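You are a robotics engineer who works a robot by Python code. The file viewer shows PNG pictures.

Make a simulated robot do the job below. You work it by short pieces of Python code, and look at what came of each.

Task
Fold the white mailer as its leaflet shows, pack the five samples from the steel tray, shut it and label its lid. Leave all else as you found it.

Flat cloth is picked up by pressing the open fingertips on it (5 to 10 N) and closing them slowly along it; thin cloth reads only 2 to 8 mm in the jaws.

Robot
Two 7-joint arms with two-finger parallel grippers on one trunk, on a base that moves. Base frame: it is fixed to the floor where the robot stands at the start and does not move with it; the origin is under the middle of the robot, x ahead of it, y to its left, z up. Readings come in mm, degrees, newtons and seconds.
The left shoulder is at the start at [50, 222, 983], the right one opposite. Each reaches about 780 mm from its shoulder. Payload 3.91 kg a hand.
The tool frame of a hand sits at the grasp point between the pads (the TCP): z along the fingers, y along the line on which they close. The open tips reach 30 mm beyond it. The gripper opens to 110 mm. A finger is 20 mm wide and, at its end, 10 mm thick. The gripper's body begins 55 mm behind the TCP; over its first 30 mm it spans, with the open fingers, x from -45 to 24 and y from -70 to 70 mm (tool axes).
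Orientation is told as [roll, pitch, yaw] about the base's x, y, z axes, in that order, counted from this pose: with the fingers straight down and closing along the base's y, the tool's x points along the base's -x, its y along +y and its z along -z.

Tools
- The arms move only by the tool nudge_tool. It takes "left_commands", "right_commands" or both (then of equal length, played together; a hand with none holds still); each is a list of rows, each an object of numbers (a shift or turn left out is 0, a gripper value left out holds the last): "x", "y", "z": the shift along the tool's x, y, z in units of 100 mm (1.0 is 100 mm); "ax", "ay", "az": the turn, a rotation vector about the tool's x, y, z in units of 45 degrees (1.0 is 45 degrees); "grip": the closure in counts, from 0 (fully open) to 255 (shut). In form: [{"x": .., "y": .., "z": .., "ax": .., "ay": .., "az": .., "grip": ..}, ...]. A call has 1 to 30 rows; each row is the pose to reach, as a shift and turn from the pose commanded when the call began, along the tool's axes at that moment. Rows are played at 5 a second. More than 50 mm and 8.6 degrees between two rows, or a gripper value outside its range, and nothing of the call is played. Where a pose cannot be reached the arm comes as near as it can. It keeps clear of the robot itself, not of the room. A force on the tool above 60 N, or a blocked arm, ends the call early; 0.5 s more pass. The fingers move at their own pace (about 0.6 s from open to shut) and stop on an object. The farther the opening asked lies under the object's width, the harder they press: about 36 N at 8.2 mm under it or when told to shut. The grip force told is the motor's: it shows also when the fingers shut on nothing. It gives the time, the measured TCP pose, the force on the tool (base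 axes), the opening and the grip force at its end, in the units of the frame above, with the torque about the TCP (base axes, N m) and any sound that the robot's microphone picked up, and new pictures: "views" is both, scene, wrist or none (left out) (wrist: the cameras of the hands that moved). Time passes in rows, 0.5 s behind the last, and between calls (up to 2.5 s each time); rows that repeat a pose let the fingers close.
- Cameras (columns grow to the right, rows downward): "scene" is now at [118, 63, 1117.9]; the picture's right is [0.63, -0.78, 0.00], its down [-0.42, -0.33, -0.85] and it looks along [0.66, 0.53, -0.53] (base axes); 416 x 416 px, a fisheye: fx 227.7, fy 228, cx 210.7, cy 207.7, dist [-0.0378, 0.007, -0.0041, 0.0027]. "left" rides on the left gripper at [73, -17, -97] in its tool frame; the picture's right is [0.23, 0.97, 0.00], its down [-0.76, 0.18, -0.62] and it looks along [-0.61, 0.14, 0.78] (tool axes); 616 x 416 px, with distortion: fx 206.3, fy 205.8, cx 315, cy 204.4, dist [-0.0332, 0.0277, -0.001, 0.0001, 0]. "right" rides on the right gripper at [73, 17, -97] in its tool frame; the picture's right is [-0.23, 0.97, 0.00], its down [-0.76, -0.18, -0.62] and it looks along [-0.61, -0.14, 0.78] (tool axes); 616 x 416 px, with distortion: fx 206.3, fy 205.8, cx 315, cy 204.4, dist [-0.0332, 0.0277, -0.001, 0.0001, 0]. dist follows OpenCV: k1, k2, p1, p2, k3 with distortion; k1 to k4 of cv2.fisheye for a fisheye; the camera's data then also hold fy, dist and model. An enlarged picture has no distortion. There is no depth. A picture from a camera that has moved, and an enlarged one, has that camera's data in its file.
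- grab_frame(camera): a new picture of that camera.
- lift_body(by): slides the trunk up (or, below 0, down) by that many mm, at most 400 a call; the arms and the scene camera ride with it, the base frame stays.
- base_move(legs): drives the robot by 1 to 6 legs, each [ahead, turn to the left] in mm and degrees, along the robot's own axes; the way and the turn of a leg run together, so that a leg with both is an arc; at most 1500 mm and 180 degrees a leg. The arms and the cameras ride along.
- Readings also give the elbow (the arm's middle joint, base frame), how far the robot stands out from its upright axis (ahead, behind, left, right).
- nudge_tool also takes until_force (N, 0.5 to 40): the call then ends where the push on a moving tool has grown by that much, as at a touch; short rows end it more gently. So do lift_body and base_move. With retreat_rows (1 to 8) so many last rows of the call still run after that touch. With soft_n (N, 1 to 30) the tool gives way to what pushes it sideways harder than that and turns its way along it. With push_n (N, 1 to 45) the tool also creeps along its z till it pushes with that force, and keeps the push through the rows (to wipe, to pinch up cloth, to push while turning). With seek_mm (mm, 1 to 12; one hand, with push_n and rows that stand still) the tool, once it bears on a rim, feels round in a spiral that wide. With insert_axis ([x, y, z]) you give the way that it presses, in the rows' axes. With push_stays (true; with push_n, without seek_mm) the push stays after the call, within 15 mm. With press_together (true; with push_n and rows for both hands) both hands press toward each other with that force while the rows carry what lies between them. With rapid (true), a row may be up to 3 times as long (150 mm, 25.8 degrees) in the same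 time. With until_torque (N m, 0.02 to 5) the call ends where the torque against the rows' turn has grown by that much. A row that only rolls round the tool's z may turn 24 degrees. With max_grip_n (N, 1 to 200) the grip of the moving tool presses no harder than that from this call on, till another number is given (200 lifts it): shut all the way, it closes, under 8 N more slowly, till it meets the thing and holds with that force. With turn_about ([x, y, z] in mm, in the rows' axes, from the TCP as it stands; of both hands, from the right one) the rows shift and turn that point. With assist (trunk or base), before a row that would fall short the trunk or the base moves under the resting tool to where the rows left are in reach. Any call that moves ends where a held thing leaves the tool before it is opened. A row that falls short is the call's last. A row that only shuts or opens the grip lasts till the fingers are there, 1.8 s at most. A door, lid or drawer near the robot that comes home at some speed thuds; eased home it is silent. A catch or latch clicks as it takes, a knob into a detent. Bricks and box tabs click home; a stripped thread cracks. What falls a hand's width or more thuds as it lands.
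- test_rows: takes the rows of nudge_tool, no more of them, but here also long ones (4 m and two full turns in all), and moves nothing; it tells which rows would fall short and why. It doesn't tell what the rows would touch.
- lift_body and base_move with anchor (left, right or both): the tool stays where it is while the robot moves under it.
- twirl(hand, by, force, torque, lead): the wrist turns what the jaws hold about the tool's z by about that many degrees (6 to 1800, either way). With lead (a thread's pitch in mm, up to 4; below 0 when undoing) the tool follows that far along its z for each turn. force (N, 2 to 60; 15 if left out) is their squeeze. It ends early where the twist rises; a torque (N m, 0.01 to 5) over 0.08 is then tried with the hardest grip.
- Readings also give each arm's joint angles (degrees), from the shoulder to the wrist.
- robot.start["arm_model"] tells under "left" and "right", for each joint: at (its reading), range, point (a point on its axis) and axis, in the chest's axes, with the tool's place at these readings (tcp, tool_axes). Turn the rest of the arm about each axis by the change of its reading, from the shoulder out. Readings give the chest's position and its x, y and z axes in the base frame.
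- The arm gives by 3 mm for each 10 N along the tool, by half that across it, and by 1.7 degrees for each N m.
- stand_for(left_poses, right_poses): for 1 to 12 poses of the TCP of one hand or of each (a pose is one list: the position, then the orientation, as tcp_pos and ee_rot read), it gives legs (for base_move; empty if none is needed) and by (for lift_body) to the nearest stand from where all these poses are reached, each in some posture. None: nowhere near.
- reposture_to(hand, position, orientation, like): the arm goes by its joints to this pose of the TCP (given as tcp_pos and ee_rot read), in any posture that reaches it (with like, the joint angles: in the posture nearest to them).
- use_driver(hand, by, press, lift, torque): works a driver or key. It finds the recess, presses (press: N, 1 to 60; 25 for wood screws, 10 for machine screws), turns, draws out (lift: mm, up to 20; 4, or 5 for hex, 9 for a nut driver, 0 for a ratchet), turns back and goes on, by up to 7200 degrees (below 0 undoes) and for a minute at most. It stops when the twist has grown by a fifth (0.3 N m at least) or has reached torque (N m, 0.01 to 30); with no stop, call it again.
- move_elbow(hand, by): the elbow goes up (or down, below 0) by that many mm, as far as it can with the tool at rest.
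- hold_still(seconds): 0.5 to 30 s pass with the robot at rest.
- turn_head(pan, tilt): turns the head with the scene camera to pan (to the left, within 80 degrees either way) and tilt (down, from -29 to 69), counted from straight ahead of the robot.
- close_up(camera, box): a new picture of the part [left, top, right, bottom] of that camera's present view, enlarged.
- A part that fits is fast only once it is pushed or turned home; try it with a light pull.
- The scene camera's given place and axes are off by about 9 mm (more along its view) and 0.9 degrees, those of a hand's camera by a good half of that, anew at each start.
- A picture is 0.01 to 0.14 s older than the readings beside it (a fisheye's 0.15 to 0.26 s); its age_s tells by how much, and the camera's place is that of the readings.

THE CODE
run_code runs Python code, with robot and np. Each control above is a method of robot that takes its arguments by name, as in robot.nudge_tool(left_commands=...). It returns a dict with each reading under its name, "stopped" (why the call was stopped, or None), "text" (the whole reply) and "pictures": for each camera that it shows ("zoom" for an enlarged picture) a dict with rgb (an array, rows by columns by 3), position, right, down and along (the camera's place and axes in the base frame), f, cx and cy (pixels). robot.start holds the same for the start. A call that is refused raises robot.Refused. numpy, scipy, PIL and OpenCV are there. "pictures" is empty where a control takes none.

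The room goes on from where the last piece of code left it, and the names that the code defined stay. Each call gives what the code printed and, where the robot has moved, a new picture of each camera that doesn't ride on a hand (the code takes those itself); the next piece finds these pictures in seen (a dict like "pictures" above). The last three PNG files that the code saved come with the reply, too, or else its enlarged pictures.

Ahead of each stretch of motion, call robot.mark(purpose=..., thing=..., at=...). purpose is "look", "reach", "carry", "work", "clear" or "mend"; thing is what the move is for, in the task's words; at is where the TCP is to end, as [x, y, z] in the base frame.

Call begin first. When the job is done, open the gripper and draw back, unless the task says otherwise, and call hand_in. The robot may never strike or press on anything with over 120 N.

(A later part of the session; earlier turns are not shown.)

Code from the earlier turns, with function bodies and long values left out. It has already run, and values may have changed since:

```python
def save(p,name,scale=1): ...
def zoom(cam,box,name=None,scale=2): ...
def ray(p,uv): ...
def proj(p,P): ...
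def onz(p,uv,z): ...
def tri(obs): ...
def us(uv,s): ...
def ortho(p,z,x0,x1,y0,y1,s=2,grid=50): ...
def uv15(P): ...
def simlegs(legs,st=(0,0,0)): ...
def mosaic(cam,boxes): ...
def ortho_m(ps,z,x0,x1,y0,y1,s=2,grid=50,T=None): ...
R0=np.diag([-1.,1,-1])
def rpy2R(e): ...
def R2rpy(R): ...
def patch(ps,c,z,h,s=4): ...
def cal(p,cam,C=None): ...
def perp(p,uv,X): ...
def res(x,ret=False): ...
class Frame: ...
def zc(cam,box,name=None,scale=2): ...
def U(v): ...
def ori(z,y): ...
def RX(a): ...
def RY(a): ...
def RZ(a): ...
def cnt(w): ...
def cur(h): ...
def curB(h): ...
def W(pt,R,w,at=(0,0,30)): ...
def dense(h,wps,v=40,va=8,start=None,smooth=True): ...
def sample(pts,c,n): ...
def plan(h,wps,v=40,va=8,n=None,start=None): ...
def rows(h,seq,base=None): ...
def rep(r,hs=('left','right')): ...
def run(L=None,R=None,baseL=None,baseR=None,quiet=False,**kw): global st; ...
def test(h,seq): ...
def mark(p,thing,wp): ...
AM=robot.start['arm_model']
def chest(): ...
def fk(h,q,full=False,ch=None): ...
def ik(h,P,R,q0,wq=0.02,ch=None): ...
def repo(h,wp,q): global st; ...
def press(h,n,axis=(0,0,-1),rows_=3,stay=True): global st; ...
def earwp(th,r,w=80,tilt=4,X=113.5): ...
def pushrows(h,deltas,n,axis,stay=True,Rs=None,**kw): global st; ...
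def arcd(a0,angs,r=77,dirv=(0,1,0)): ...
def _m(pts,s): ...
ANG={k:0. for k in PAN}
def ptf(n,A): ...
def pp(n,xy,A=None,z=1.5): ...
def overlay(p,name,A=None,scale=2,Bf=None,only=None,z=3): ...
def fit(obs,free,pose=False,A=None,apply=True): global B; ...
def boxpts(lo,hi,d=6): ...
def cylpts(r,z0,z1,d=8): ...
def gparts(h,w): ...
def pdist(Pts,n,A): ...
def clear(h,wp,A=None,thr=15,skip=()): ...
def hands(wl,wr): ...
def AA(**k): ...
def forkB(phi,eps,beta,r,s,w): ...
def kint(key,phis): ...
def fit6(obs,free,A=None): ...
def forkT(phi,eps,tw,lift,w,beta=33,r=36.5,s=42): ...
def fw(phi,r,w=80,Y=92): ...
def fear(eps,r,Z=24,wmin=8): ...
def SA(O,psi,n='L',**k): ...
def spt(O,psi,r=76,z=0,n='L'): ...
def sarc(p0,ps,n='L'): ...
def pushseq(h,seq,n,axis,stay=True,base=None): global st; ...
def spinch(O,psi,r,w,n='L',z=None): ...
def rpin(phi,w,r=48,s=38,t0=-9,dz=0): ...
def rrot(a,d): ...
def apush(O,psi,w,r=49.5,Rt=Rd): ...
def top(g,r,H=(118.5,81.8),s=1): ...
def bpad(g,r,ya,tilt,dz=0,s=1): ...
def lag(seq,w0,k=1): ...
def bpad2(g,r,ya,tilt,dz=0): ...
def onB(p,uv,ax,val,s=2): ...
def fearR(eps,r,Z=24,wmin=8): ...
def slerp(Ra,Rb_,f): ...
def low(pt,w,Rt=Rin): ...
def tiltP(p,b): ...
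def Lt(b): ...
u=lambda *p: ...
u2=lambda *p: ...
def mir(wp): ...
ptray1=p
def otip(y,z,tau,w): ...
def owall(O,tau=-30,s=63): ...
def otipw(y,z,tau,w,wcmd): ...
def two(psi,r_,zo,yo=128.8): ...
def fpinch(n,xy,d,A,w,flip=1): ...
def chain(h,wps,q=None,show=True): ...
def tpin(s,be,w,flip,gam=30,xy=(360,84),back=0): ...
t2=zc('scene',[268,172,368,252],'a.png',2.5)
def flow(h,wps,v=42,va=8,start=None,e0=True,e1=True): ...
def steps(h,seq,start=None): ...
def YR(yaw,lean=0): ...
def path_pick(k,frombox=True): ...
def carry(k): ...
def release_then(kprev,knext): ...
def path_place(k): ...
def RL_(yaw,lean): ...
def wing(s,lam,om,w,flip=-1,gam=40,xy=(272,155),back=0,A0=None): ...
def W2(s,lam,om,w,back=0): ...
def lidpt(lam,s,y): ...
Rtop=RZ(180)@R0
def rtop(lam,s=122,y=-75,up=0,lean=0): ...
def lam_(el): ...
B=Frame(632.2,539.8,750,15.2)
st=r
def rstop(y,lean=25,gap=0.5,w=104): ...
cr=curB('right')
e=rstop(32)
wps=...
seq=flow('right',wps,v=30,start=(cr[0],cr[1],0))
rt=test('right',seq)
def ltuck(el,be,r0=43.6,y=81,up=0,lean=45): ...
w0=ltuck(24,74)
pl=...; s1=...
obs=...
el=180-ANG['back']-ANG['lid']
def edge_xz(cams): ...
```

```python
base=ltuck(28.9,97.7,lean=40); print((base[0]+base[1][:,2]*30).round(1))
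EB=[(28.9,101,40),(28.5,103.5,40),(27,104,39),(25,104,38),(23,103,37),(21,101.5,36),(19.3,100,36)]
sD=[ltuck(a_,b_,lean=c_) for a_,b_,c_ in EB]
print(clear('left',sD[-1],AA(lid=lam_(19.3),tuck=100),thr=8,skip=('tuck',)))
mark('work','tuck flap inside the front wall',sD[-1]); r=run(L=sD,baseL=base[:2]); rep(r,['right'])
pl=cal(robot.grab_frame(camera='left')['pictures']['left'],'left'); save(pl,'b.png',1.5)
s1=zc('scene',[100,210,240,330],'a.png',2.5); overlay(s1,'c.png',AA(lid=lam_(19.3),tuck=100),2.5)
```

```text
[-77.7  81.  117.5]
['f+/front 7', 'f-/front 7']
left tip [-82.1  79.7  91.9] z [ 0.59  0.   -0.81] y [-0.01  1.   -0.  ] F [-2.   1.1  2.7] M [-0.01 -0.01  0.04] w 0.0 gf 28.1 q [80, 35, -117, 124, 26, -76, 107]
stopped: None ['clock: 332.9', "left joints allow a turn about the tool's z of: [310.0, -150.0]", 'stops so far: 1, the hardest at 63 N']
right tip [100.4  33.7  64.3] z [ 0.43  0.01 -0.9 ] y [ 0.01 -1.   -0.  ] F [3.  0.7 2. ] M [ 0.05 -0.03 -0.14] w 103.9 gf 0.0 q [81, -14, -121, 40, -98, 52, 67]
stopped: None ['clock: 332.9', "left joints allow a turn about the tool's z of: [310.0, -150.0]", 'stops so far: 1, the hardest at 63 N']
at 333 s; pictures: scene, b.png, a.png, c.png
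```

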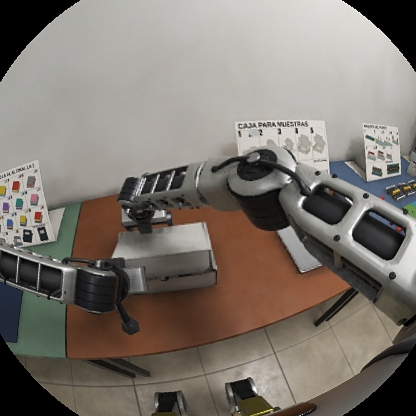

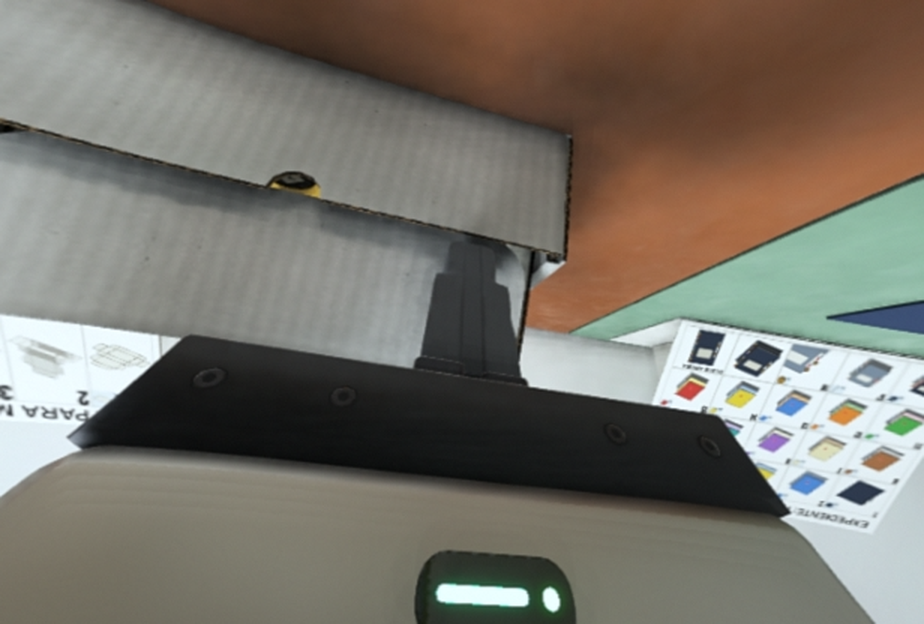

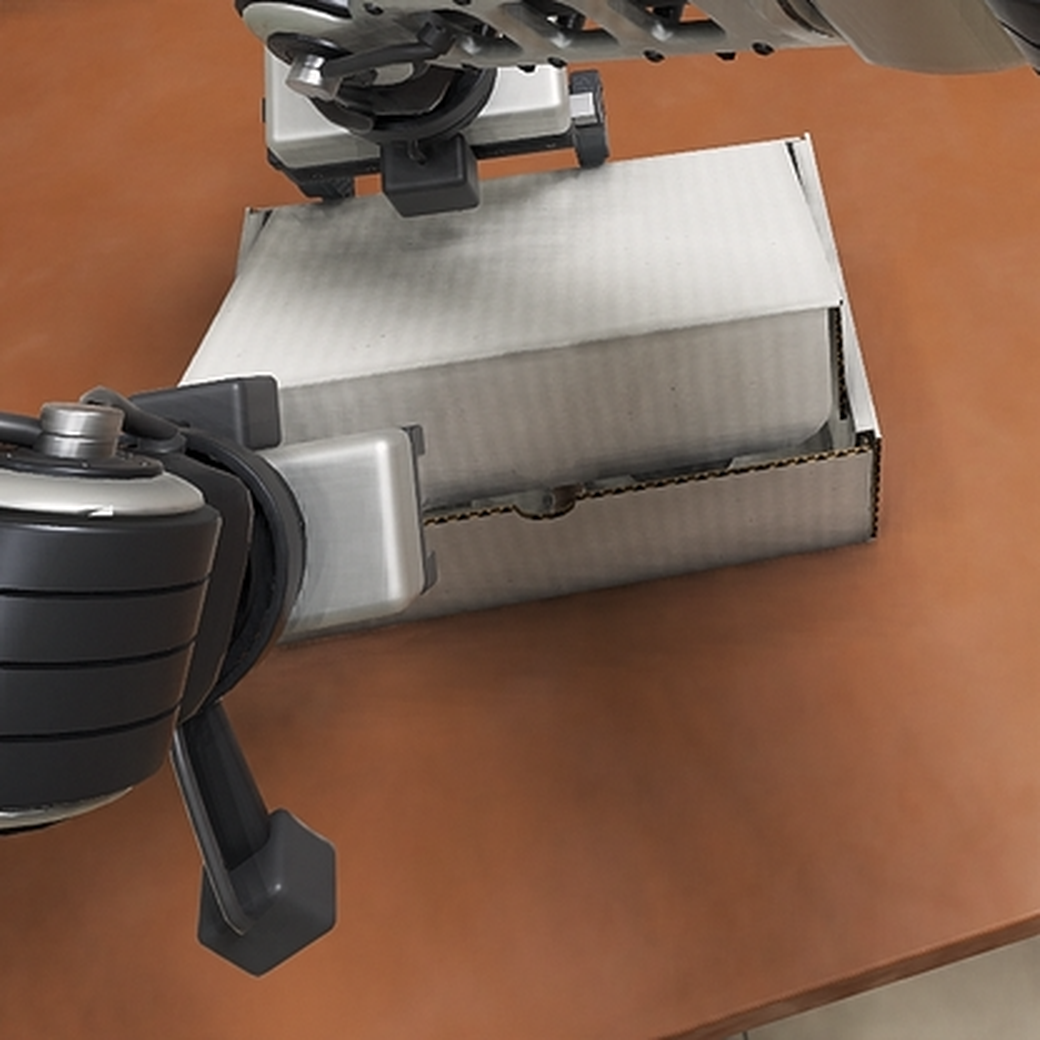

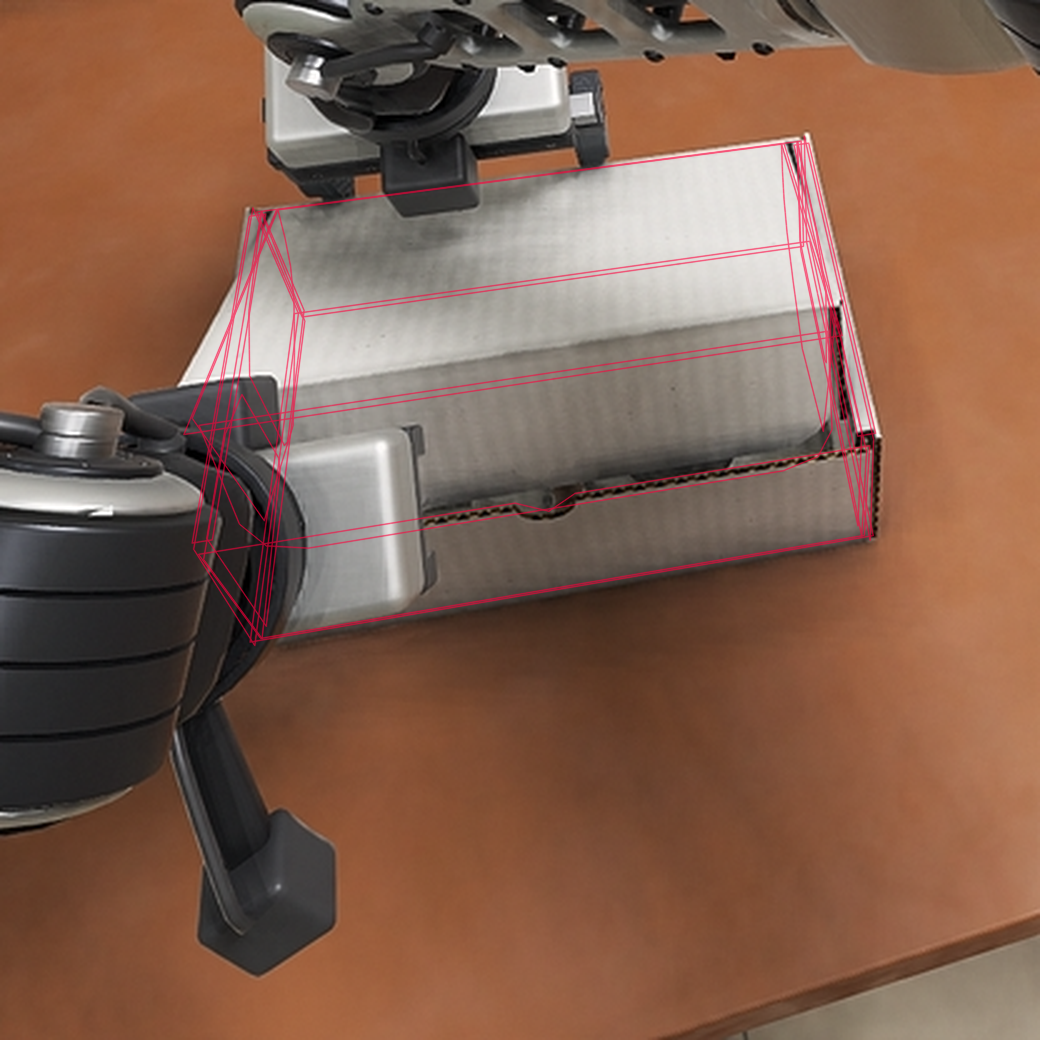

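```python
ANG.update(lid=lam_(23),tuck=103)
obs=[(s1,'front',(-159,-123),1.5,u(873,451)),(s1,'front',(-82.5,-123),0,u(872,540)),(s1,'back',(159,123),1.5,u(252,210)),(s1,'back',(159,-123),1.5,u(801,136)),
 (s1,'lid',(317.5,-115),0,u(842,302)),(s1,'tuck',(389,-90),0,u(782,447)),(pl,'front',(-82.5,123),0,us((566,135),1.5)),(pl,'front',(-159,123),0,us((561,253),1.5)),(s1,'front',(-148.5,0),1.5,u(547,517))]
fit(obs,['front','lid','tuck'],pose=True)
el=180-ANG['back']-ANG['lid']; print('elev',el,'tuck tip',pp('tuck',(389,0),z=0).round(1),'front inner top',pp('front',(-159,50),z=3).round(1)); rep(st)
print('tuck edge',edge_xz([(s1,(430,502),(760,450),2.5),(pl,(280,193),(312,199),1.5)]),'front top',edge_xz([(s1,(430,521),(760,466),2.5),(pl,(340,203),(520,245),1.5)]))
```

```text
{'front': 85.9, 'lid': 66.6, 'tuck': 106.4} pose [649.12 537.4 ] 11.43 res [0.7 2.1 1.9 0.9 0.3 0.2 0.4 1.2 1.4]
elev 23.122863221133485 tuck tip [-74.6   0.   70.4] front inner top [-85.5  50.   78.9]
left tip [-81.5  80.5  91.9] z [ 0.59  0.   -0.81] y [-0.01  1.   -0.  ] F [-2.   1.1  2.7] M [-0.01 -0.01  0.04] w 0.0 gf 28.1 q [80, 35, -117, 124, 26, -76, 107]
right tip [100.8  33.6  64.3] z [ 0.43  0.01 -0.9 ] y [ 0. -1. -0.] F [3.  0.7 2. ] M [ 0.05 -0.03 -0.14] w 103.9 gf 0.0 q [81, -14, -121, 40, -98, 52, 67]
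stopped: None ['clock: 332.9', "left joints allow a turn about the tool's z of: [310.0, -150.0]", 'stops so far: 1, the hardest at 63 N']
tuck edge [-76.7  75.1] front top [-86.6  79.5]
at 333 s; pictures: none, as the robot has not moved
```

```python
cr=curB('right'); cl=curB('left'); tl=cl[0]+cl[1][:,2]*30
def rtop(el,s=125,y=-25,up=0):
    e=np.radians(el); n=np.array([np.sin(e),0,np.cos(e)])
    return W(lidpt(lam_(el),s,y)+n*up,Rtop,0,(-7*np.clip(e/0.15,0,1),0,30))
wps=[W([96,30,90],cr[1],90),W([55,10,128],slerp(cr[1],Rtop,.4),40),W([-8,-18,152],slerp(cr[1],Rtop,.9),0),rtop(23.5,up=8),rtop(23,up=0)]
seq=flow('right',wps,v=30,start=(cr[0],cr[1],104),e1=False)
print(sorted(set(x for wp in seq[1:-2] for x in clear('right',wp,ANG,thr=6))),min(hands((cl[0],cl[1],0),w_) for w_ in seq[::2]))
sl=[(cl[0]+[-min(3,i+1),0,0],cl[1],0) for i in range(len(seq))]
els=[20,17,14,11,8,5.5,3,1,-0.5]
sr2=[rtop(e_) for e_ in els]
sl2=[(cl[0]+d,cl[1],0) for d in np.array([[-3,0,0],[-4,0,0],[-7,0,2],[-12,2,6],[-18,6,12],[-22,12,18],[-25,18,24],[-27,22,28],[-28,24,30]])]
test('left',sl2)
mark('work','press the lid shut',sr2[-1]); r=run(R=seq+sr2,L=sl+sl2)
pl=cal(robot.grab_frame(camera='left')['pictures']['left'],'left'); save(pl,'b.png',1.5)
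s1=zc('scene',[100,210,240,330],'a.png',2.5)
```

```text
[] 66.79779482045195
left every row is in reach
left tip [-107.6  104.1  121.4] z [ 0.59  0.   -0.81] y [-0.01  1.   -0.  ] F [-0.5 -0.4  0.5] M [0.   0.02 0.03] w 0.0 gf 28.3 q [83, 42, -117, 134, 26, -79, 107]
right tip [-42.6 -28.1  80.6] z [-0. -0. -1.] y [ 0.01 -1.    0.  ] F [ 1.3 -0.9  3. ] M [-0.03 -0.08 -0.04] w 0.0 gf 28.1 q [89, 6, -115, 77, -85, 65, 71]
stopped: None ['clock: 336.6', "left joints allow a turn about the tool's z of: [300.0, -150.0]", "right joints allow a turn about the tool's z of: [100.0, -240.0]", 'stops so far: 1, the hardest at 63 N']
at 337 s; pictures: scene, b.png, a.png
```

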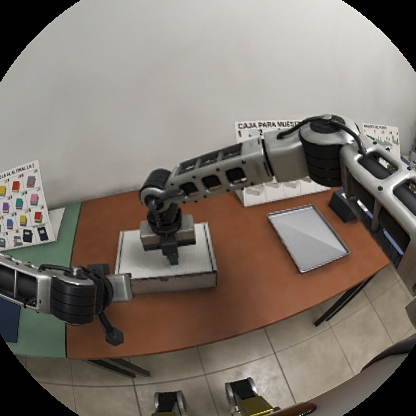

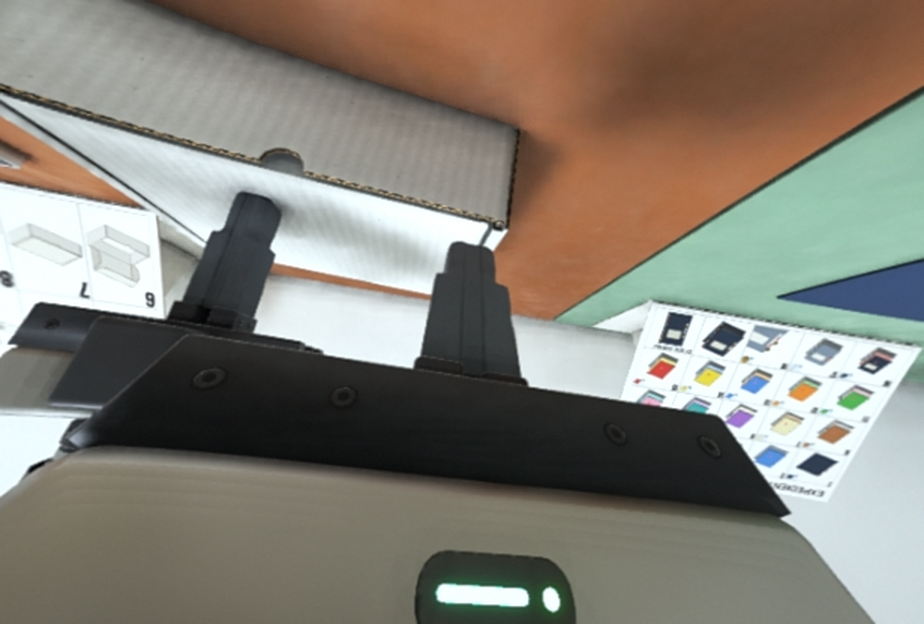

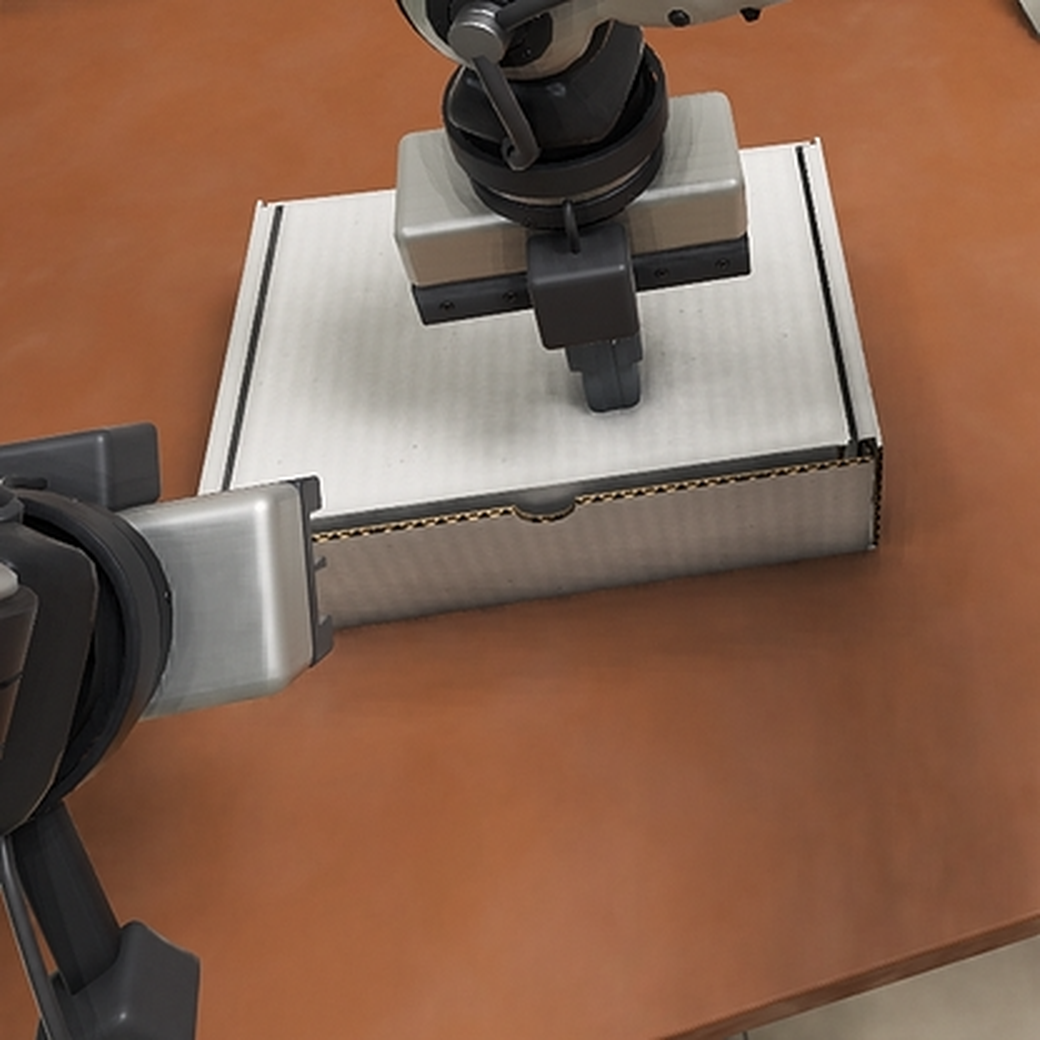

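```python
r=press('right',8,rows_=5,stay=False)
d1=zc('scene',[315,175,385,240],'a.png',2.5)
s1=zc('scene',[100,210,240,330],'b.png',2.5)
for uv in [(821,127),(962,93)]:
    print([onz(t2,us(uv,2.5),z)[0].round(0) for z in (810,820,830,840)])
print(onz(t2,us([(649,256),(864,403)],2.5),750).round(0))
```

```text
right tip [-42.9 -26.8  77.6] z [-0. -0. -1.] y [ 0.01 -1.    0.  ] F [-0.2 -0.9  9.9] M [-0.06 -0.07  0.01] w 0.0 gf 28.1 q [88, 6, -115, 77, -86, 65, 71]
stopped: None ['clock: 337.9', "right joints allow a turn about the tool's z of: [100.0, -240.0]", 'stops so far: 1, the hardest at 63 N']
[array([ 930., -104.,  810.]), array([913., -90., 820.]), array([896., -76., 830.]), array([879., -63., 840.])]
[array([ 959., -179.,  810.]), array([ 941., -163.,  820.]), array([ 923., -147.,  830.]), array([ 905., -131.,  840.])]
[[923. -56. 750.]
 [824. -95. 750.]]
at 338 s; pictures: scene, a.png, b.png
```

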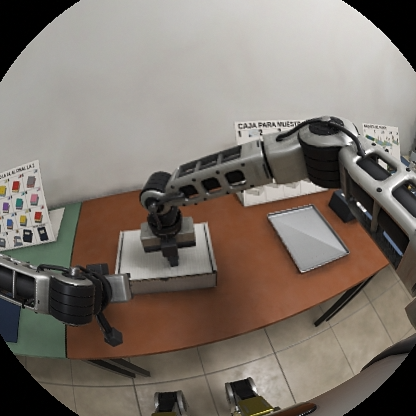

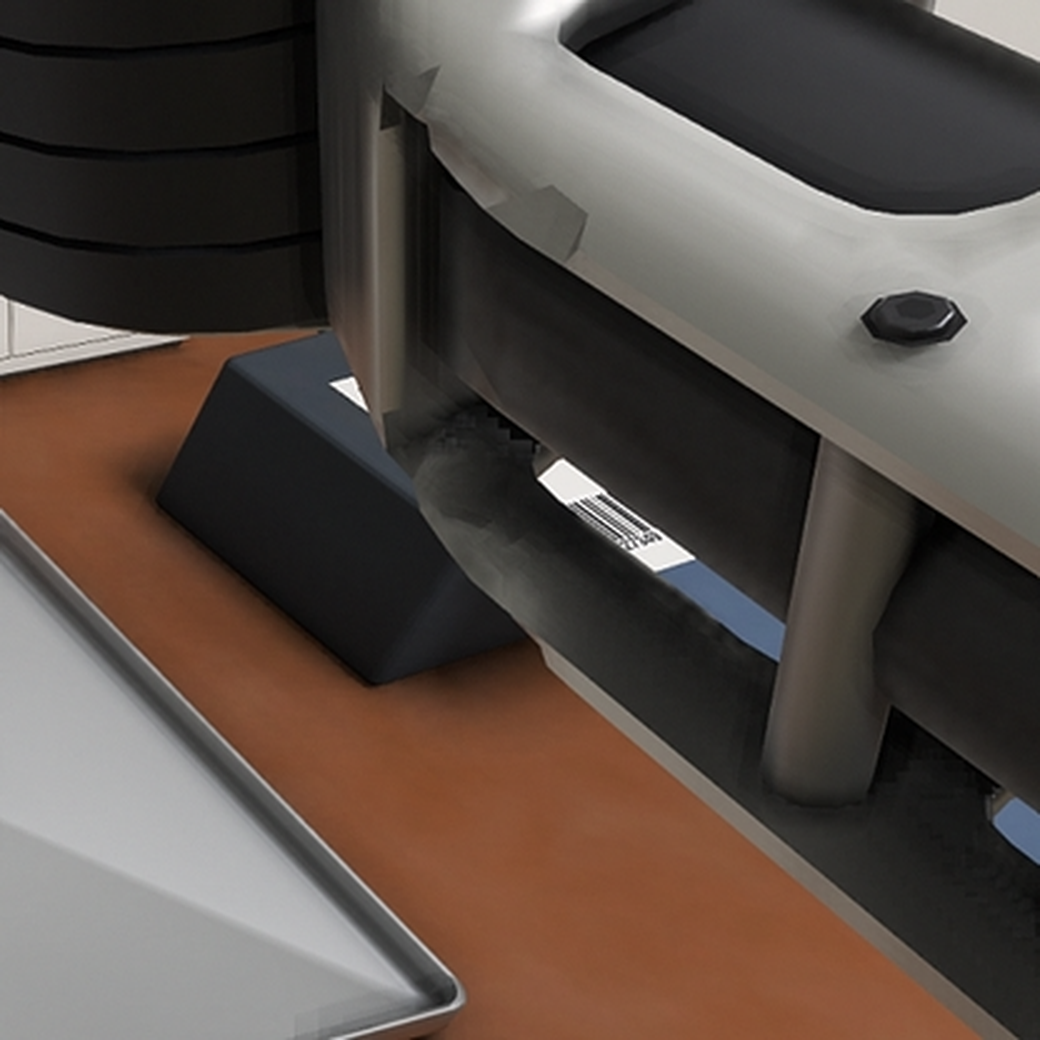

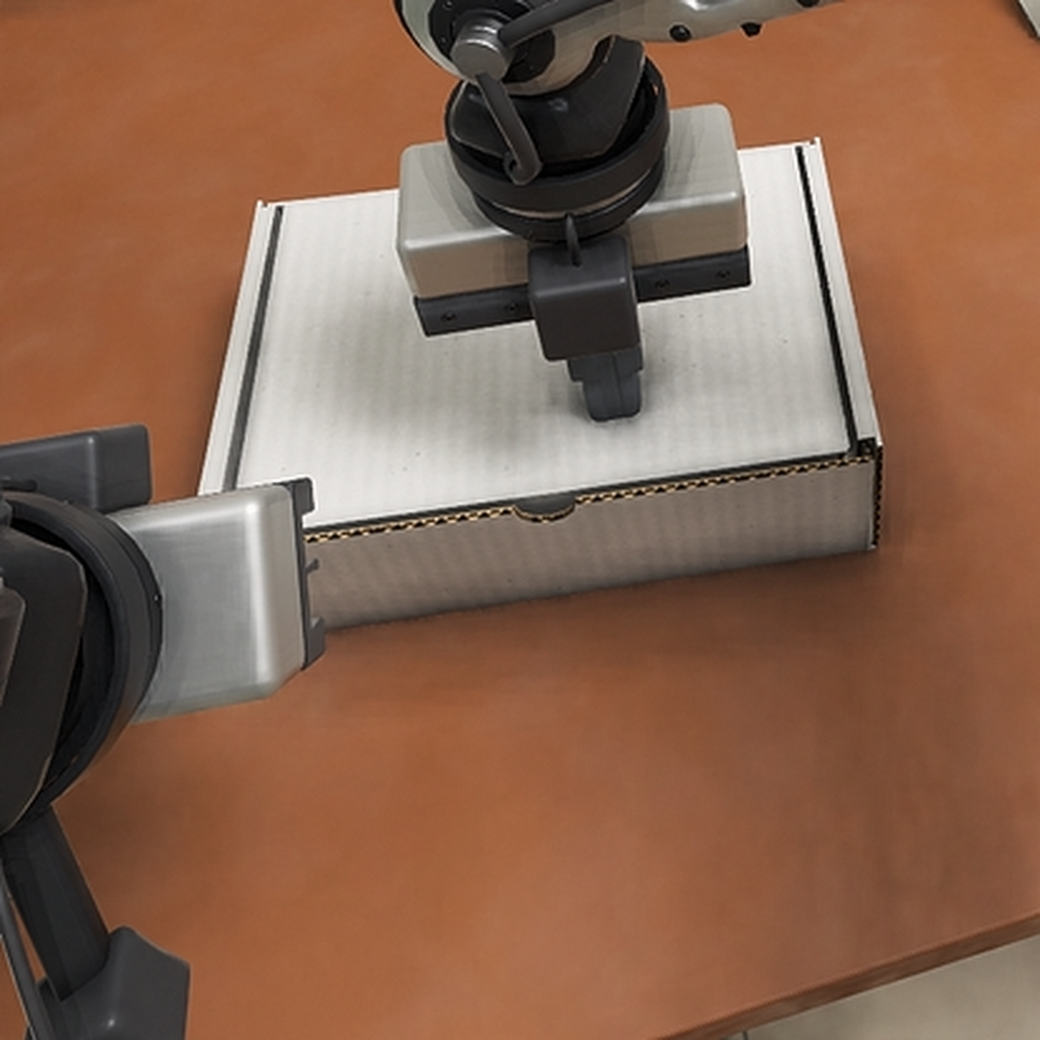

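```python
X,e=tri([(t2,us((821,127),2.5)),(d1,us((329,382),2.5))]); print('far left',X.round(1),e)
X2,e=tri([(t2,us((821,127),2.5)),(d1,us((329,382),2.5)),(ptray1,us((150,455),2))]); print(X2.round(1),e)
z=X[2]
print('far right',onz(t2,us((962,93),2.5),z).round(1),'near right',onz(d1,us((696,559),2.5),z).round(1),'near edge',onz(d1,us((657,571),2.5),z).round(1))
print('holder top',onz(t2,us([(722,108),(935,58),(958,252)],2.5),z).round(1),'tab',onz(t2,us([(990,247),(1005,258)],2.5),z).round(1))
print('base',onz(d1,us([(156,503),(372,686),(525,637)],2.5),750).round(1))
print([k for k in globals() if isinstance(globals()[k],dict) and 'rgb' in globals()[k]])
print(st['robot x, y, heading'],st['chest position'],st['stands out'],st['trunk travel left (down, up)'])
```

```text
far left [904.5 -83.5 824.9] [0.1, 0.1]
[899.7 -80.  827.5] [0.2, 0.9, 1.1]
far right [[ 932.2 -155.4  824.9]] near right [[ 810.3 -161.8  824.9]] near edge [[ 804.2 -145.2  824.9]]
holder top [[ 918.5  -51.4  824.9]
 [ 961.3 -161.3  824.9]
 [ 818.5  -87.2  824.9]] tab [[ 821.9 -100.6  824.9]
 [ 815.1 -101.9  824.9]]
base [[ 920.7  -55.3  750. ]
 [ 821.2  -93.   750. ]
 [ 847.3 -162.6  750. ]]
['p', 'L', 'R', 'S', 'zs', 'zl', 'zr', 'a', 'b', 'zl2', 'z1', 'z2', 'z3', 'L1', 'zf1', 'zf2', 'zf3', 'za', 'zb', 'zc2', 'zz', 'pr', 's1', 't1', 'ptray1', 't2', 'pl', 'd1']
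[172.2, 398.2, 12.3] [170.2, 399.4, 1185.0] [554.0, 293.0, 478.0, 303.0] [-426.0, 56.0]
at 338 s; pictures: none, as the robot has not moved
```

```python
LN=B.inv(np.array([809,-161.5,825.])); LY=21-B.a; print(LN.round(1),LY)
def hor(yaw,pitch,side):
    z=RZ(yaw)@np.array([np.cos(np.radians(pitch)),0,-np.sin(np.radians(pitch))]); return ori(z,[0,0,side])
print(hor(0,0,1)[:,0],hor(0,0,-1)[:,0])
c_,A_=chest(); q00=np.array(st['right_joint angles']); cr=curB('right')
def trace(wps,ch,q,prev):
    worst=0; qs=[]
    for wp in wps:
        for x in plan('right',[wp],v=60,va=15,start=prev):
            q,e=ik('right',x[0],x[1],q,ch=ch); worst=max(worst,e)
        prev=wp; qs.append((q.round(0).astype(int).tolist(),round(e,1)))
    return qs,worst
for dz in (-130,-230,-300):
  for side in (1,-1):
    for gam in (0,-20,-35):
        ch=(c_+[0,0,dz],A_); Rg=hor(LY+gam,5,side); Rp_=hor(gam,7,side)
        g=W(LN+RZ(LY)@[18,0,0],Rg,30); mid=W([-20,-400,180],slerp(cr[1],Rg,.6),30); pl_=W([-42,-21,92],Rp_,0)
        qs,w=trace([mid,(g[0]+[-50,0,15],Rg,30),g,W([-10,-400,130],slerp(Rg,Rp_,.5),0),pl_],ch,q00,(*cr,0))
        print(dz,side,gam,'pick',qs[2],'place',qs[4],'worst',round(w,1))
```

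```text
[  18.2 -716.7   75. ] 9.571697734709966
[0. 1. 0.] [ 0. -1.  0.]
-130 1 0 pick ([55, 59, -130, 8, -106, -68, -24], np.float64(4.4)) place ([62, 11, -105, 114, -24, -108, -171], np.float64(0.0)) worst 4.4
-130 1 -20 pick ([89, 75, -145, 57, -85, -44, -67], np.float64(0.0)) place ([53, 2, -96, 99, -30, -115, -172], np.float64(23.1)) worst 23.1
-130 1 -35 pick ([170, 137, -147, 82, -113, 15, -115], np.float64(49.9)) place ([96, -23, -130, 87, -127, 115, 57], np.float64(16.9)) worst 169.9
-130 -1 0 pick ([55, 59, -133, 8, 77, 69, -25], np.float64(4.3)) place ([63, 11, -106, 113, 157, 109, -170], np.float64(0.0)) worst 4.3
-130 -1 -20 pick ([170, 133, -147, 74, -74, 23, 27], np.float64(46.8)) place ([73, 2, -92, 104, -164, 115, 172], np.float64(106.2)) worst 138.2
-130 -1 -35 pick ([170, 137, -147, 82, -113, 15, 65], np.float64(49.9)) place ([73, -4, -94, 89, -164, 115, 172], np.float64(122.2)) worst 138.2
-230 1 0 pick ([170, 116, -147, 66, -53, 40, -161], np.float64(44.4)) place ([-22, -23, -26, 126, -164, 14, -135], np.float64(81.7)) worst 81.7
-230 1 -20 pick ([106, 91, -129, 70, -116, -19, -59], np.float64(0.0)) place ([74, 6, -96, 113, -8, -115, -172], np.float64(48.9)) worst 48.9
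-230 1 -35 pick ([142, 101, -147, 84, -164, 12, -22], np.float64(25.5)) place ([115, -23, -123, 94, -114, 115, 54], np.float64(7.0)) worst 39.1
-230 -1 0 pick ([97, 77, -140, 39, 47, 56, -26], np.float64(0.0)) place ([77, 10, -99, 123, -8, -115, 6], np.float64(0.1)) worst 7.2
-230 -1 -20 pick ([170, 121, -147, 77, -81, 23, 46], np.float64(23.1)) place ([81, 6, -86, 113, -164, 115, 172], np.float64(84.0)) worst 196.2
-230 -1 -35 pick ([142, 101, -147, 84, -164, 12, 158], np.float64(25.5)) place ([82, 2, -88, 102, -164, 115, 172], np.float64(110.5)) worst 110.5
-300 1 0 pick ([144, 91, -147, 57, -10, 39, -172], np.float64(21.8)) place ([116, 4, -112, 126, -148, 107, 35], np.float64(0.0)) worst 21.8
-300 1 -20 pick ([152, 101, -147, 74, -47, 12, -144], np.float64(0.1)) place ([121, -11, -113, 109, -126, 115, 44], np.float64(0.0)) worst 6.8
-300 1 -35 pick ([150, 101, -147, 86, -164, 18, -25], np.float64(1.8)) place ([125, -21, -118, 94, -109, 115, 47], np.float64(0.0)) worst 16.0
-300 -1 0 pick ([113, 84, -131, 45, 17, 49, -10], np.float64(0.0)) place ([67, 8, -77, 126, -16, -115, -20], np.float64(0.0)) worst 17.9
-300 -1 -20 pick ([152, 101, -147, 74, -47, 12, 36], np.float64(0.1)) place ([88, 8, -83, 116, -164, 115, 172], np.float64(70.9)) worst 70.9
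-300 -1 -35 pick ([150, 101, -147, 86, -164, 18, 155], np.float64(1.8)) place ([89, 3, -85, 106, -164, 115, 172], np.float64(102.8)) worst 102.8
at 338 s; pictures: none, as the robot has not moved
```

```python
lo,hi=np.array(AM['right']['range']).T; print(lo,hi)
rng=np.random.default_rng(0)
def sols(wp,ch,n=40):
    out=[]
    for _ in range(n):
        q,e=ik('right',wp[0],wp[1],rng.uniform(lo+20,hi-20),wq=0.002,ch=ch)
        if e<1: pts=fk('right',q,True,ch)[2]; out.append((np.minimum(q-lo,hi-q).min(),q,pts[3]))
    return sorted(out,key=lambda x:-x[0])
for gam in (0,-15):
    for dz in (-150,-230):
        ch=(c_+[0,0,dz],A_); s_=sols(W(LN+RZ(LY)@[18,0,0],hor(LY+gam,5,1),30),ch)
        print('PICK',gam,dz,len(s_)); [print('   ',round(m),q.round(0).astype(int).tolist(),el.round(0)) for m,q,el in s_[:4]]
    for dz in (0,-150,-230):
        ch=(c_+[0,0,dz],A_); s_=sols(W([-42,-21,92],hor(gam,7,1),0),ch)
        print('PLACE',gam,dz,len(s_)); [print('   ',round(m),q.round(0).astype(int).tolist(),el.round(0)) for m,q,el in s_[:4]]
```

```text
[ -66.  -23. -147.    2. -164. -115. -172.] [170. 147. 147. 144. 164. 115. 172.]
PICK 0 -150 30
    10 [56, 63, -108, 12, 50, 67, 157] [-315. -516.  196.]
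    10 [54, 63, -97, 12, 41, 66, 157] [-316. -516.  195.]
    10 [54, 63, -95, 12, -141, -66, -22] [-316. -516.  194.]
    10 [55, 63, -101, 12, -136, -66, -23] [-315. -516.  195.]
PICK 0 -230 35
    37 [26, 61, 16, 39, 121, -59, 8] [-359. -524.   90.]
    37 [41, 48, 50, 39, 75, -75, 10] [-307. -492.   72.]
    37 [36, 52, 40, 39, 88, -70, 11] [-324. -501.   72.]
    37 [26, 62, 14, 39, 123, -59, 7] [-361. -525.   92.]
PLACE 0 0 20
    34 [19, 11, -77, 92, 117, 75, 2] [-340. -296.  157.]
    31 [10, 8, -65, 92, 109, 66, -2] [-383. -281.  143.]
    27 [4, 4, -57, 92, 104, 59, -4] [-412. -266.  138.]
    23 [-3, 0, -49, 92, 97, 51, -6] [-443. -244.  137.]
PLACE 0 -150 18
    24 [32, 11, -76, 116, 133, 91, -20] [-281. -297.   37.]
    24 [15, 4, -61, 116, -57, -76, 148] [-358. -265.   -1.]
    21 [19, 7, -65, 116, -54, -80, 151] [-337. -276.    6.]
    17 [0, -6, -50, 116, 116, 60, -41] [-429. -217.  -10.]
PLACE 0 -230 27
    21 [32, 4, -65, 123, -44, -93, 143] [-278. -259.  -44.]
    21 [28, 2, -63, 123, -47, -90, 139] [-296. -249.  -55.]
    21 [28, 2, -63, 123, -47, -90, 139] [-296. -249.  -54.]
    21 [32, 4, -66, 123, 136, 94, -37] [-277. -260.  -43.]
PICK -15 -150 40
    53 [26, 35, 54, 55, 76, -56, 12] [-325. -443.   79.]
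    53 [19, 40, 43, 55, 90, -48, 13] [-354. -462.   82.]
    53 [15, 44, 36, 55, 101, -43, 12] [-371. -475.   89.]
    53 [30, 33, 59, 55, 70, -60, 11] [-311. -435.   81.]
PICK -15 -230 36
    63 [15, 47, 38, 65, 89, -46, 31] [-373. -488.   24.]
    63 [14, 48, 37, 65, 90, -44, 31] [-377. -491.   26.]
    63 [17, 46, 40, 65, 86, -47, 31] [-366. -483.   21.]
    61 [23, 41, 46, 65, 76, -54, 29] [-341. -466.   13.]
PLACE -15 0 23
    21 [25, 1, -82, 80, 123, 94, 6] [-314. -243.  167.]
    21 [15, -2, -69, 80, 110, 84, 2] [-359. -231.  150.]
    17 [6, -6, -58, 80, 99, 75, -1] [-400. -212.  144.]
    16 [6, -7, -57, 80, 98, 73, -1] [-404. -209.  144.]
PLACE -15 -150 18
    15 [13, -8, -60, 105, 109, 84, -29] [-369. -202.    2.]
    13 [29, -1, -73, 105, -57, -101, 159] [-293. -236.   28.]
    9 [35, 1, -78, 105, -51, -106, 163] [-269. -243.   43.]
    8 [36, 1, -79, 105, -50, -107, 164] [-263. -244.   47.]
PLACE -15 -230 22
    14 [28, -9, -64, 111, -60, -99, 142] [-297. -196.  -47.]
    9 [19, -14, -58, 111, -68, -89, 137] [-343. -171.  -61.]
    8 [37, -5, -69, 111, 127, 107, -33] [-261. -214.  -27.]
    8 [17, -15, -57, 111, -70, -87, 136] [-353. -166.  -63.]
at 338 s; pictures: none, as the robot has not moved
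```

```python
GAM=-12; chL=(c_+[0,0,-160],A_); chH=(c_,A_)
def pickwp(back=0,up=0,w=30,side=-1):
    Rg=hor(LY+GAM,4,side); return W(LN+RZ(LY)@[17,0,0]-Rg[:,2]*back+[0,0,up],Rg,w)
for side in (-1,1):
  for seed in ([20,55,-20,50,-150,-45,100],[40,65,-80,50,-140,-40,140],[70,70,-130,50,-100,-45,130],[15,44,36,55,-79,43,12],[30,60,-30,50,0,40,-60],[60,65,-100,50,50,40,-20]):
    s=np.array(seed,float); s[6]=(s[6]+(180 if side==1 else 0)+180)%360-180
    q,e=ik('right',*pickwp(side=side)[:2],s,ch=chL); q2,e2=ik('right',*pickwp(50,15,side=side)[:2],q,ch=chL)
    print(side,q.round(0).astype(int).tolist(),round(e,1),'pre',q2.round(0).astype(int).tolist(),round(e2,1),'elbow',fk('right',q2,True,chL)[2][3].round(0))
```

```text
-1 [16, 76, -35, 51, -150, -34, 144] 0.0 pre [7, 92, -50, 65, -115, -43, 127] 0.0 elbow [-424. -559.  273.]
-1 [41, 80, -74, 51, -129, -38, 135] 0.0 pre [38, 92, -79, 65, -117, -42, 128] 0.0 elbow [-427. -559.  269.]
-1 [81, 79, -128, 51, -110, -45, 130] 0.0 pre [84, 92, -122, 65, -120, -40, 129] 0.0 elbow [-431. -559.  264.]
-1 [16, 45, 36, 51, -77, 48, 10] 0.0 pre [3, 44, 46, 65, -78, 49, 18] 0.0 elbow [-414. -479.   73.]
-1 [11, 75, -26, 51, 23, 33, -33] 0.0 pre [2, 92, -45, 65, 66, 43, -53] 0.0 elbow [-423. -559.  274.]
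-1 [58, 80, -96, 51, 58, 41, -47] 0.0 pre [57, 92, -97, 65, 62, 41, -52] 0.0 elbow [-429. -559.  267.]
1 [16, 76, -35, 51, -150, -34, -36] 0.0 pre [7, 92, -50, 65, -115, -43, -53] 0.0 elbow [-424. -559.  273.]
1 [41, 80, -74, 51, -129, -38, -45] 0.0 pre [38, 92, -79, 65, -117, -42, -52] 0.0 elbow [-427. -559.  269.]
1 [81, 79, -128, 51, -110, -45, -50] 0.0 pre [84, 92, -122, 65, -120, -40, -51] 0.0 elbow [-431. -559.  264.]
1 [16, 45, 36, 51, -77, 48, -171] 0.0 pre [3, 44, 46, 65, -78, 49, -162] 0.0 elbow [-414. -479.   73.]
1 [11, 75, -26, 51, 23, 33, 147] 0.0 pre [2, 92, -45, 65, 66, 43, 127] 0.0 elbow [-423. -559.  274.]
1 [58, 80, -96, 51, 58, 41, 133] 0.0 pre [57, 92, -97, 65, 62, 41, 128] 0.0 elbow [-429. -559.  267.]
at 338 s; pictures: none, as the robot has not moved
```

```python
cr=curB('right'); cl=curB('left')
sr=flow('right',[(cr[0]+[0,-2,22],cr[1],5),(cr[0]+[-12,-60,85],RY(-12)@cr[1],30)],v=22,start=(cr[0],cr[1],0))
hl=W([0,165,225],RY(-8)@R0,0)
sl=flow('left',[W([-75,130,175],slerp(cl[1],hl[1],.5),0),hl],v=32)
test('left',sl)
mark('clear','lid of the mailer',sr[-1]); r=run(L=sl,R=sr)
s1=zc('scene',[100,200,240,330],'a.png',2.5)
pl=cal(robot.grab_frame(camera='left')['pictures']['left'],'left'); save(pl,'b.png',2)
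p=cal(robot.grab_frame(camera='right')['pictures']['right'],'right'); save(p,'c.png',2)
```

```text
left every row is in reach
left tip [  0.6 165.  224.5] z [ 0.13  0.   -0.99] y [0.01 1.   0.  ] F [-0.4 -0.  -0.6] M [-0.01 -0.02 -0.03] w 0.0 gf 28.3 q [102, 42, -105, 96, 92, -78, 52]
right tip [-49.3 -87.7 158.5] z [ 0.2  -0.   -0.98] y [ 0.01 -1.    0.01] F [ 0.  -0.4 -0.6] M [-0.01 -0.05 -0.01] w 30.0 gf 0.1 q [103, 21, -116, 104, -95, 65, 84]
stopped: None ['clock: 340.4', "left joints allow a turn about the tool's z of: [220.0, -120.0]", "right joints allow a turn about the tool's z of: [90.0, -250.0]", 'stops so far: 1, the hardest at 63 N']
at 340 s; pictures: scene, a.png, b.png, c.png
```

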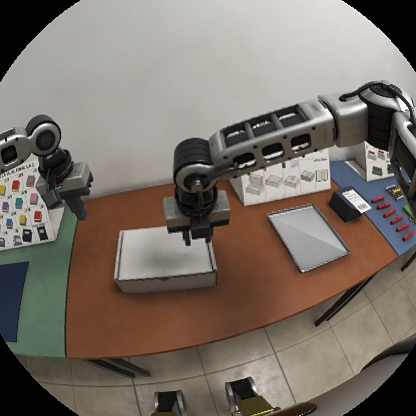

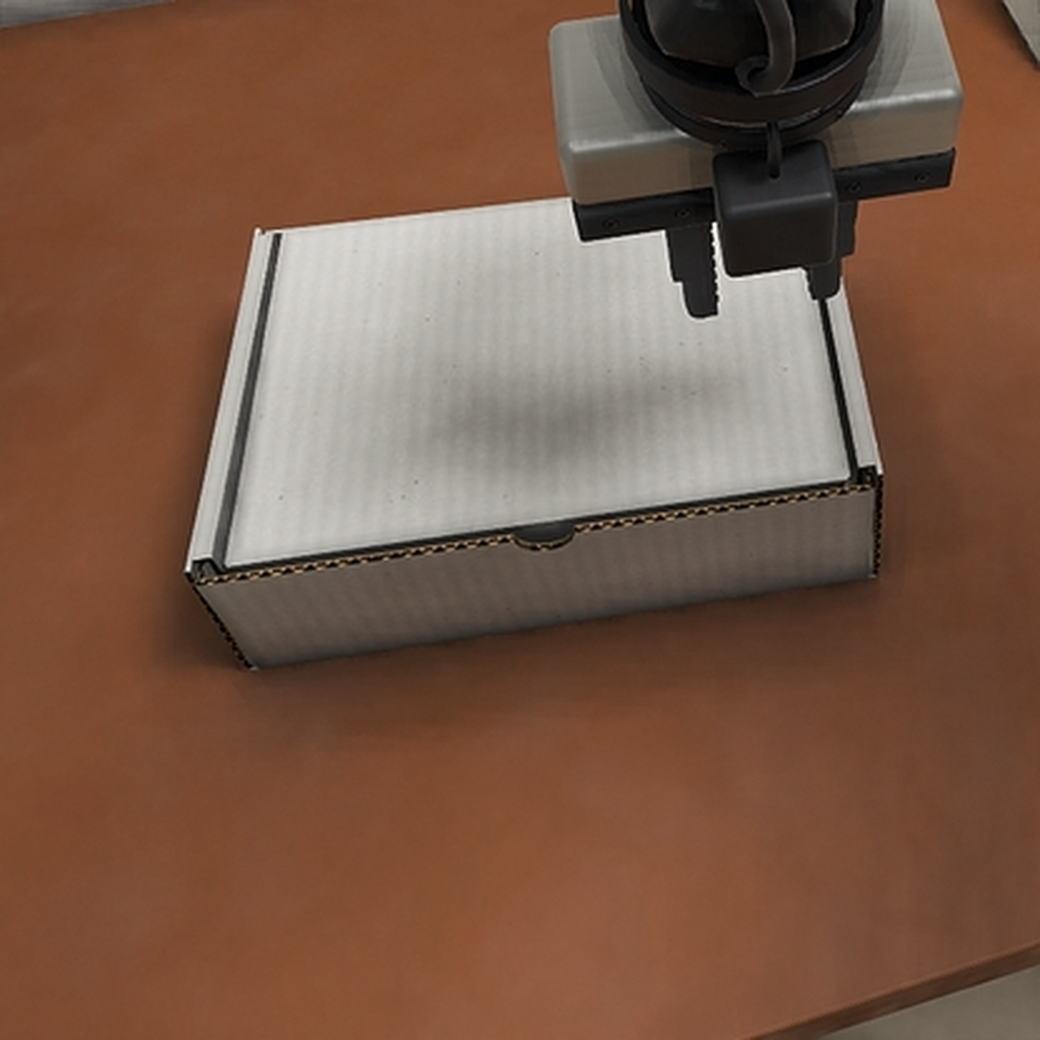

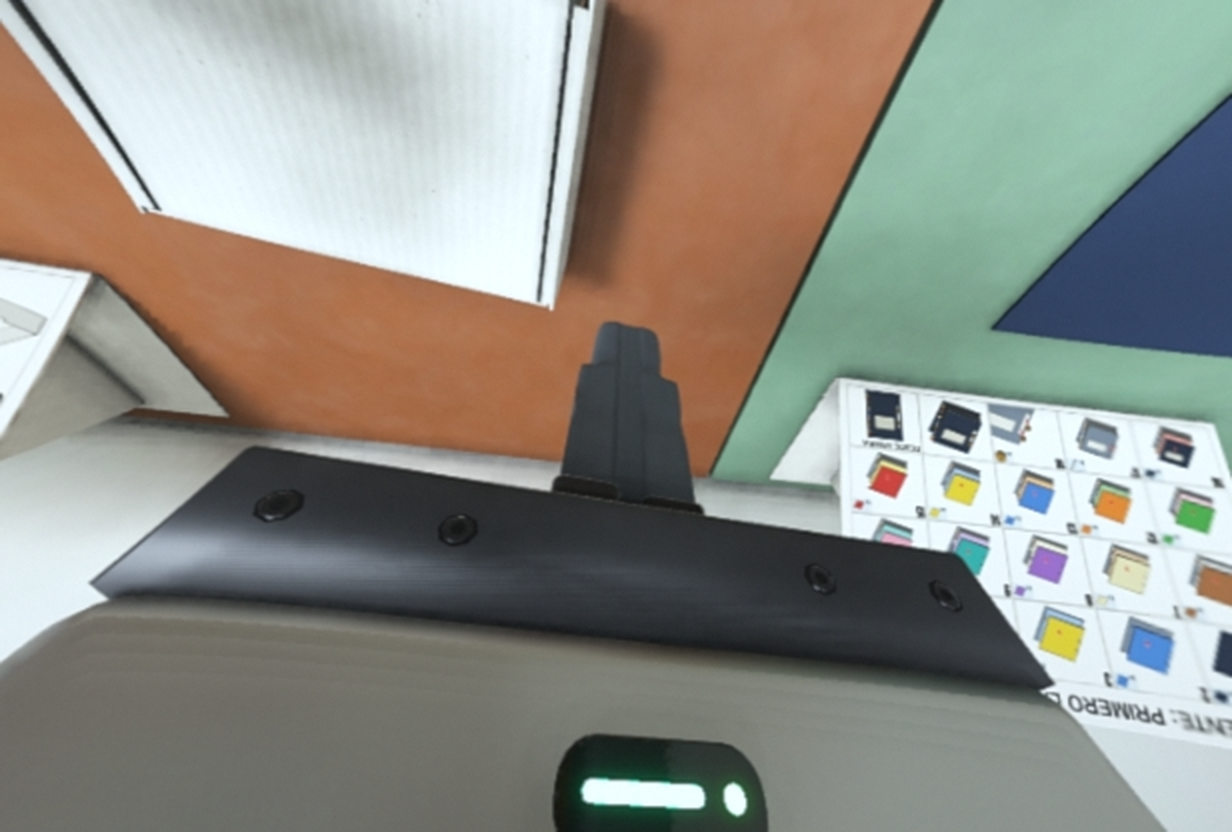

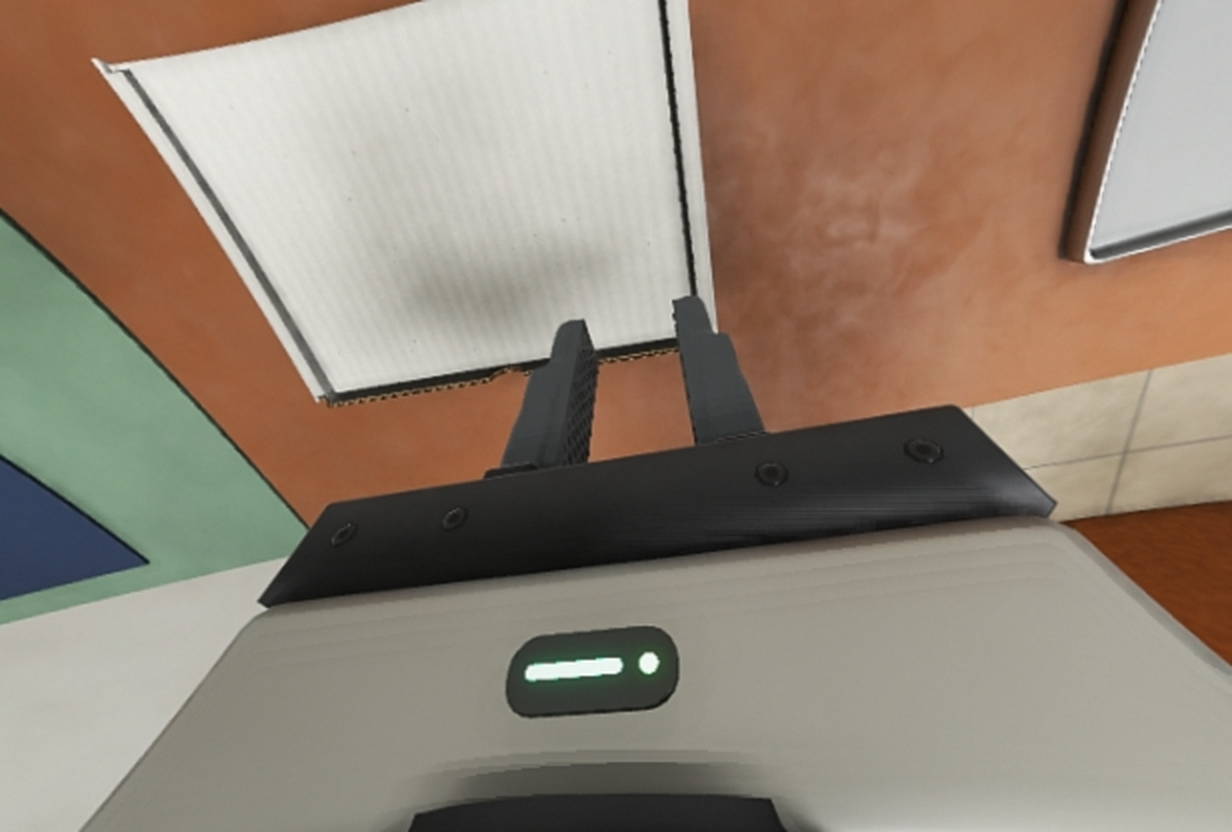

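```python
ANG.update(lid=91,tuck=88,wL=90,wR=90,back=89)
fit([(s1,'front',(-159,-123),1.5,u(874,485)),(s1,'front',(-159,123),1.5,u(197,581)),(s1,'front',(-82.5,123),0,u(259,668)),(s1,'front',(-82.5,-123),0,u(871,576)),(s1,'back',(159,123),1.5,u(264,233)),
 (s1,'lid',(317.5,115),0,u(226,564)),(s1,'lid',(317.5,-115),0,u(849,479)),(p,'back',(159,123),1.5,u2(104,66)),(p,'front',(-159,123),1.5,u2(327,404)),(p,'lid',(317.5,115),0,u2(336,390)),
 (pl,'back',(159,123),1.5,u2(548,304)),(pl,'back',(159,-123),1.5,u2(147,210))],['front','back','lid'],pose=True)
d2=zc('scene',[325,180,380,230],'a.png',2.5)
lf=zc('scene',[280,165,335,202],'b.png',2.5)
lf2=zc('scene',[305,168,333,196],'c.png',2.5)
```

```text
{'front': 87.0, 'back': 90.4, 'lid': 91.9} pose [649.06 535.69] 9.65 res [1.1 1.3 0.8 1.8 0.9 1.3 1.6 4.3 1.8 2.  0.5 2.1]
at 340 s; pictures: a.png, b.png, c.png
```

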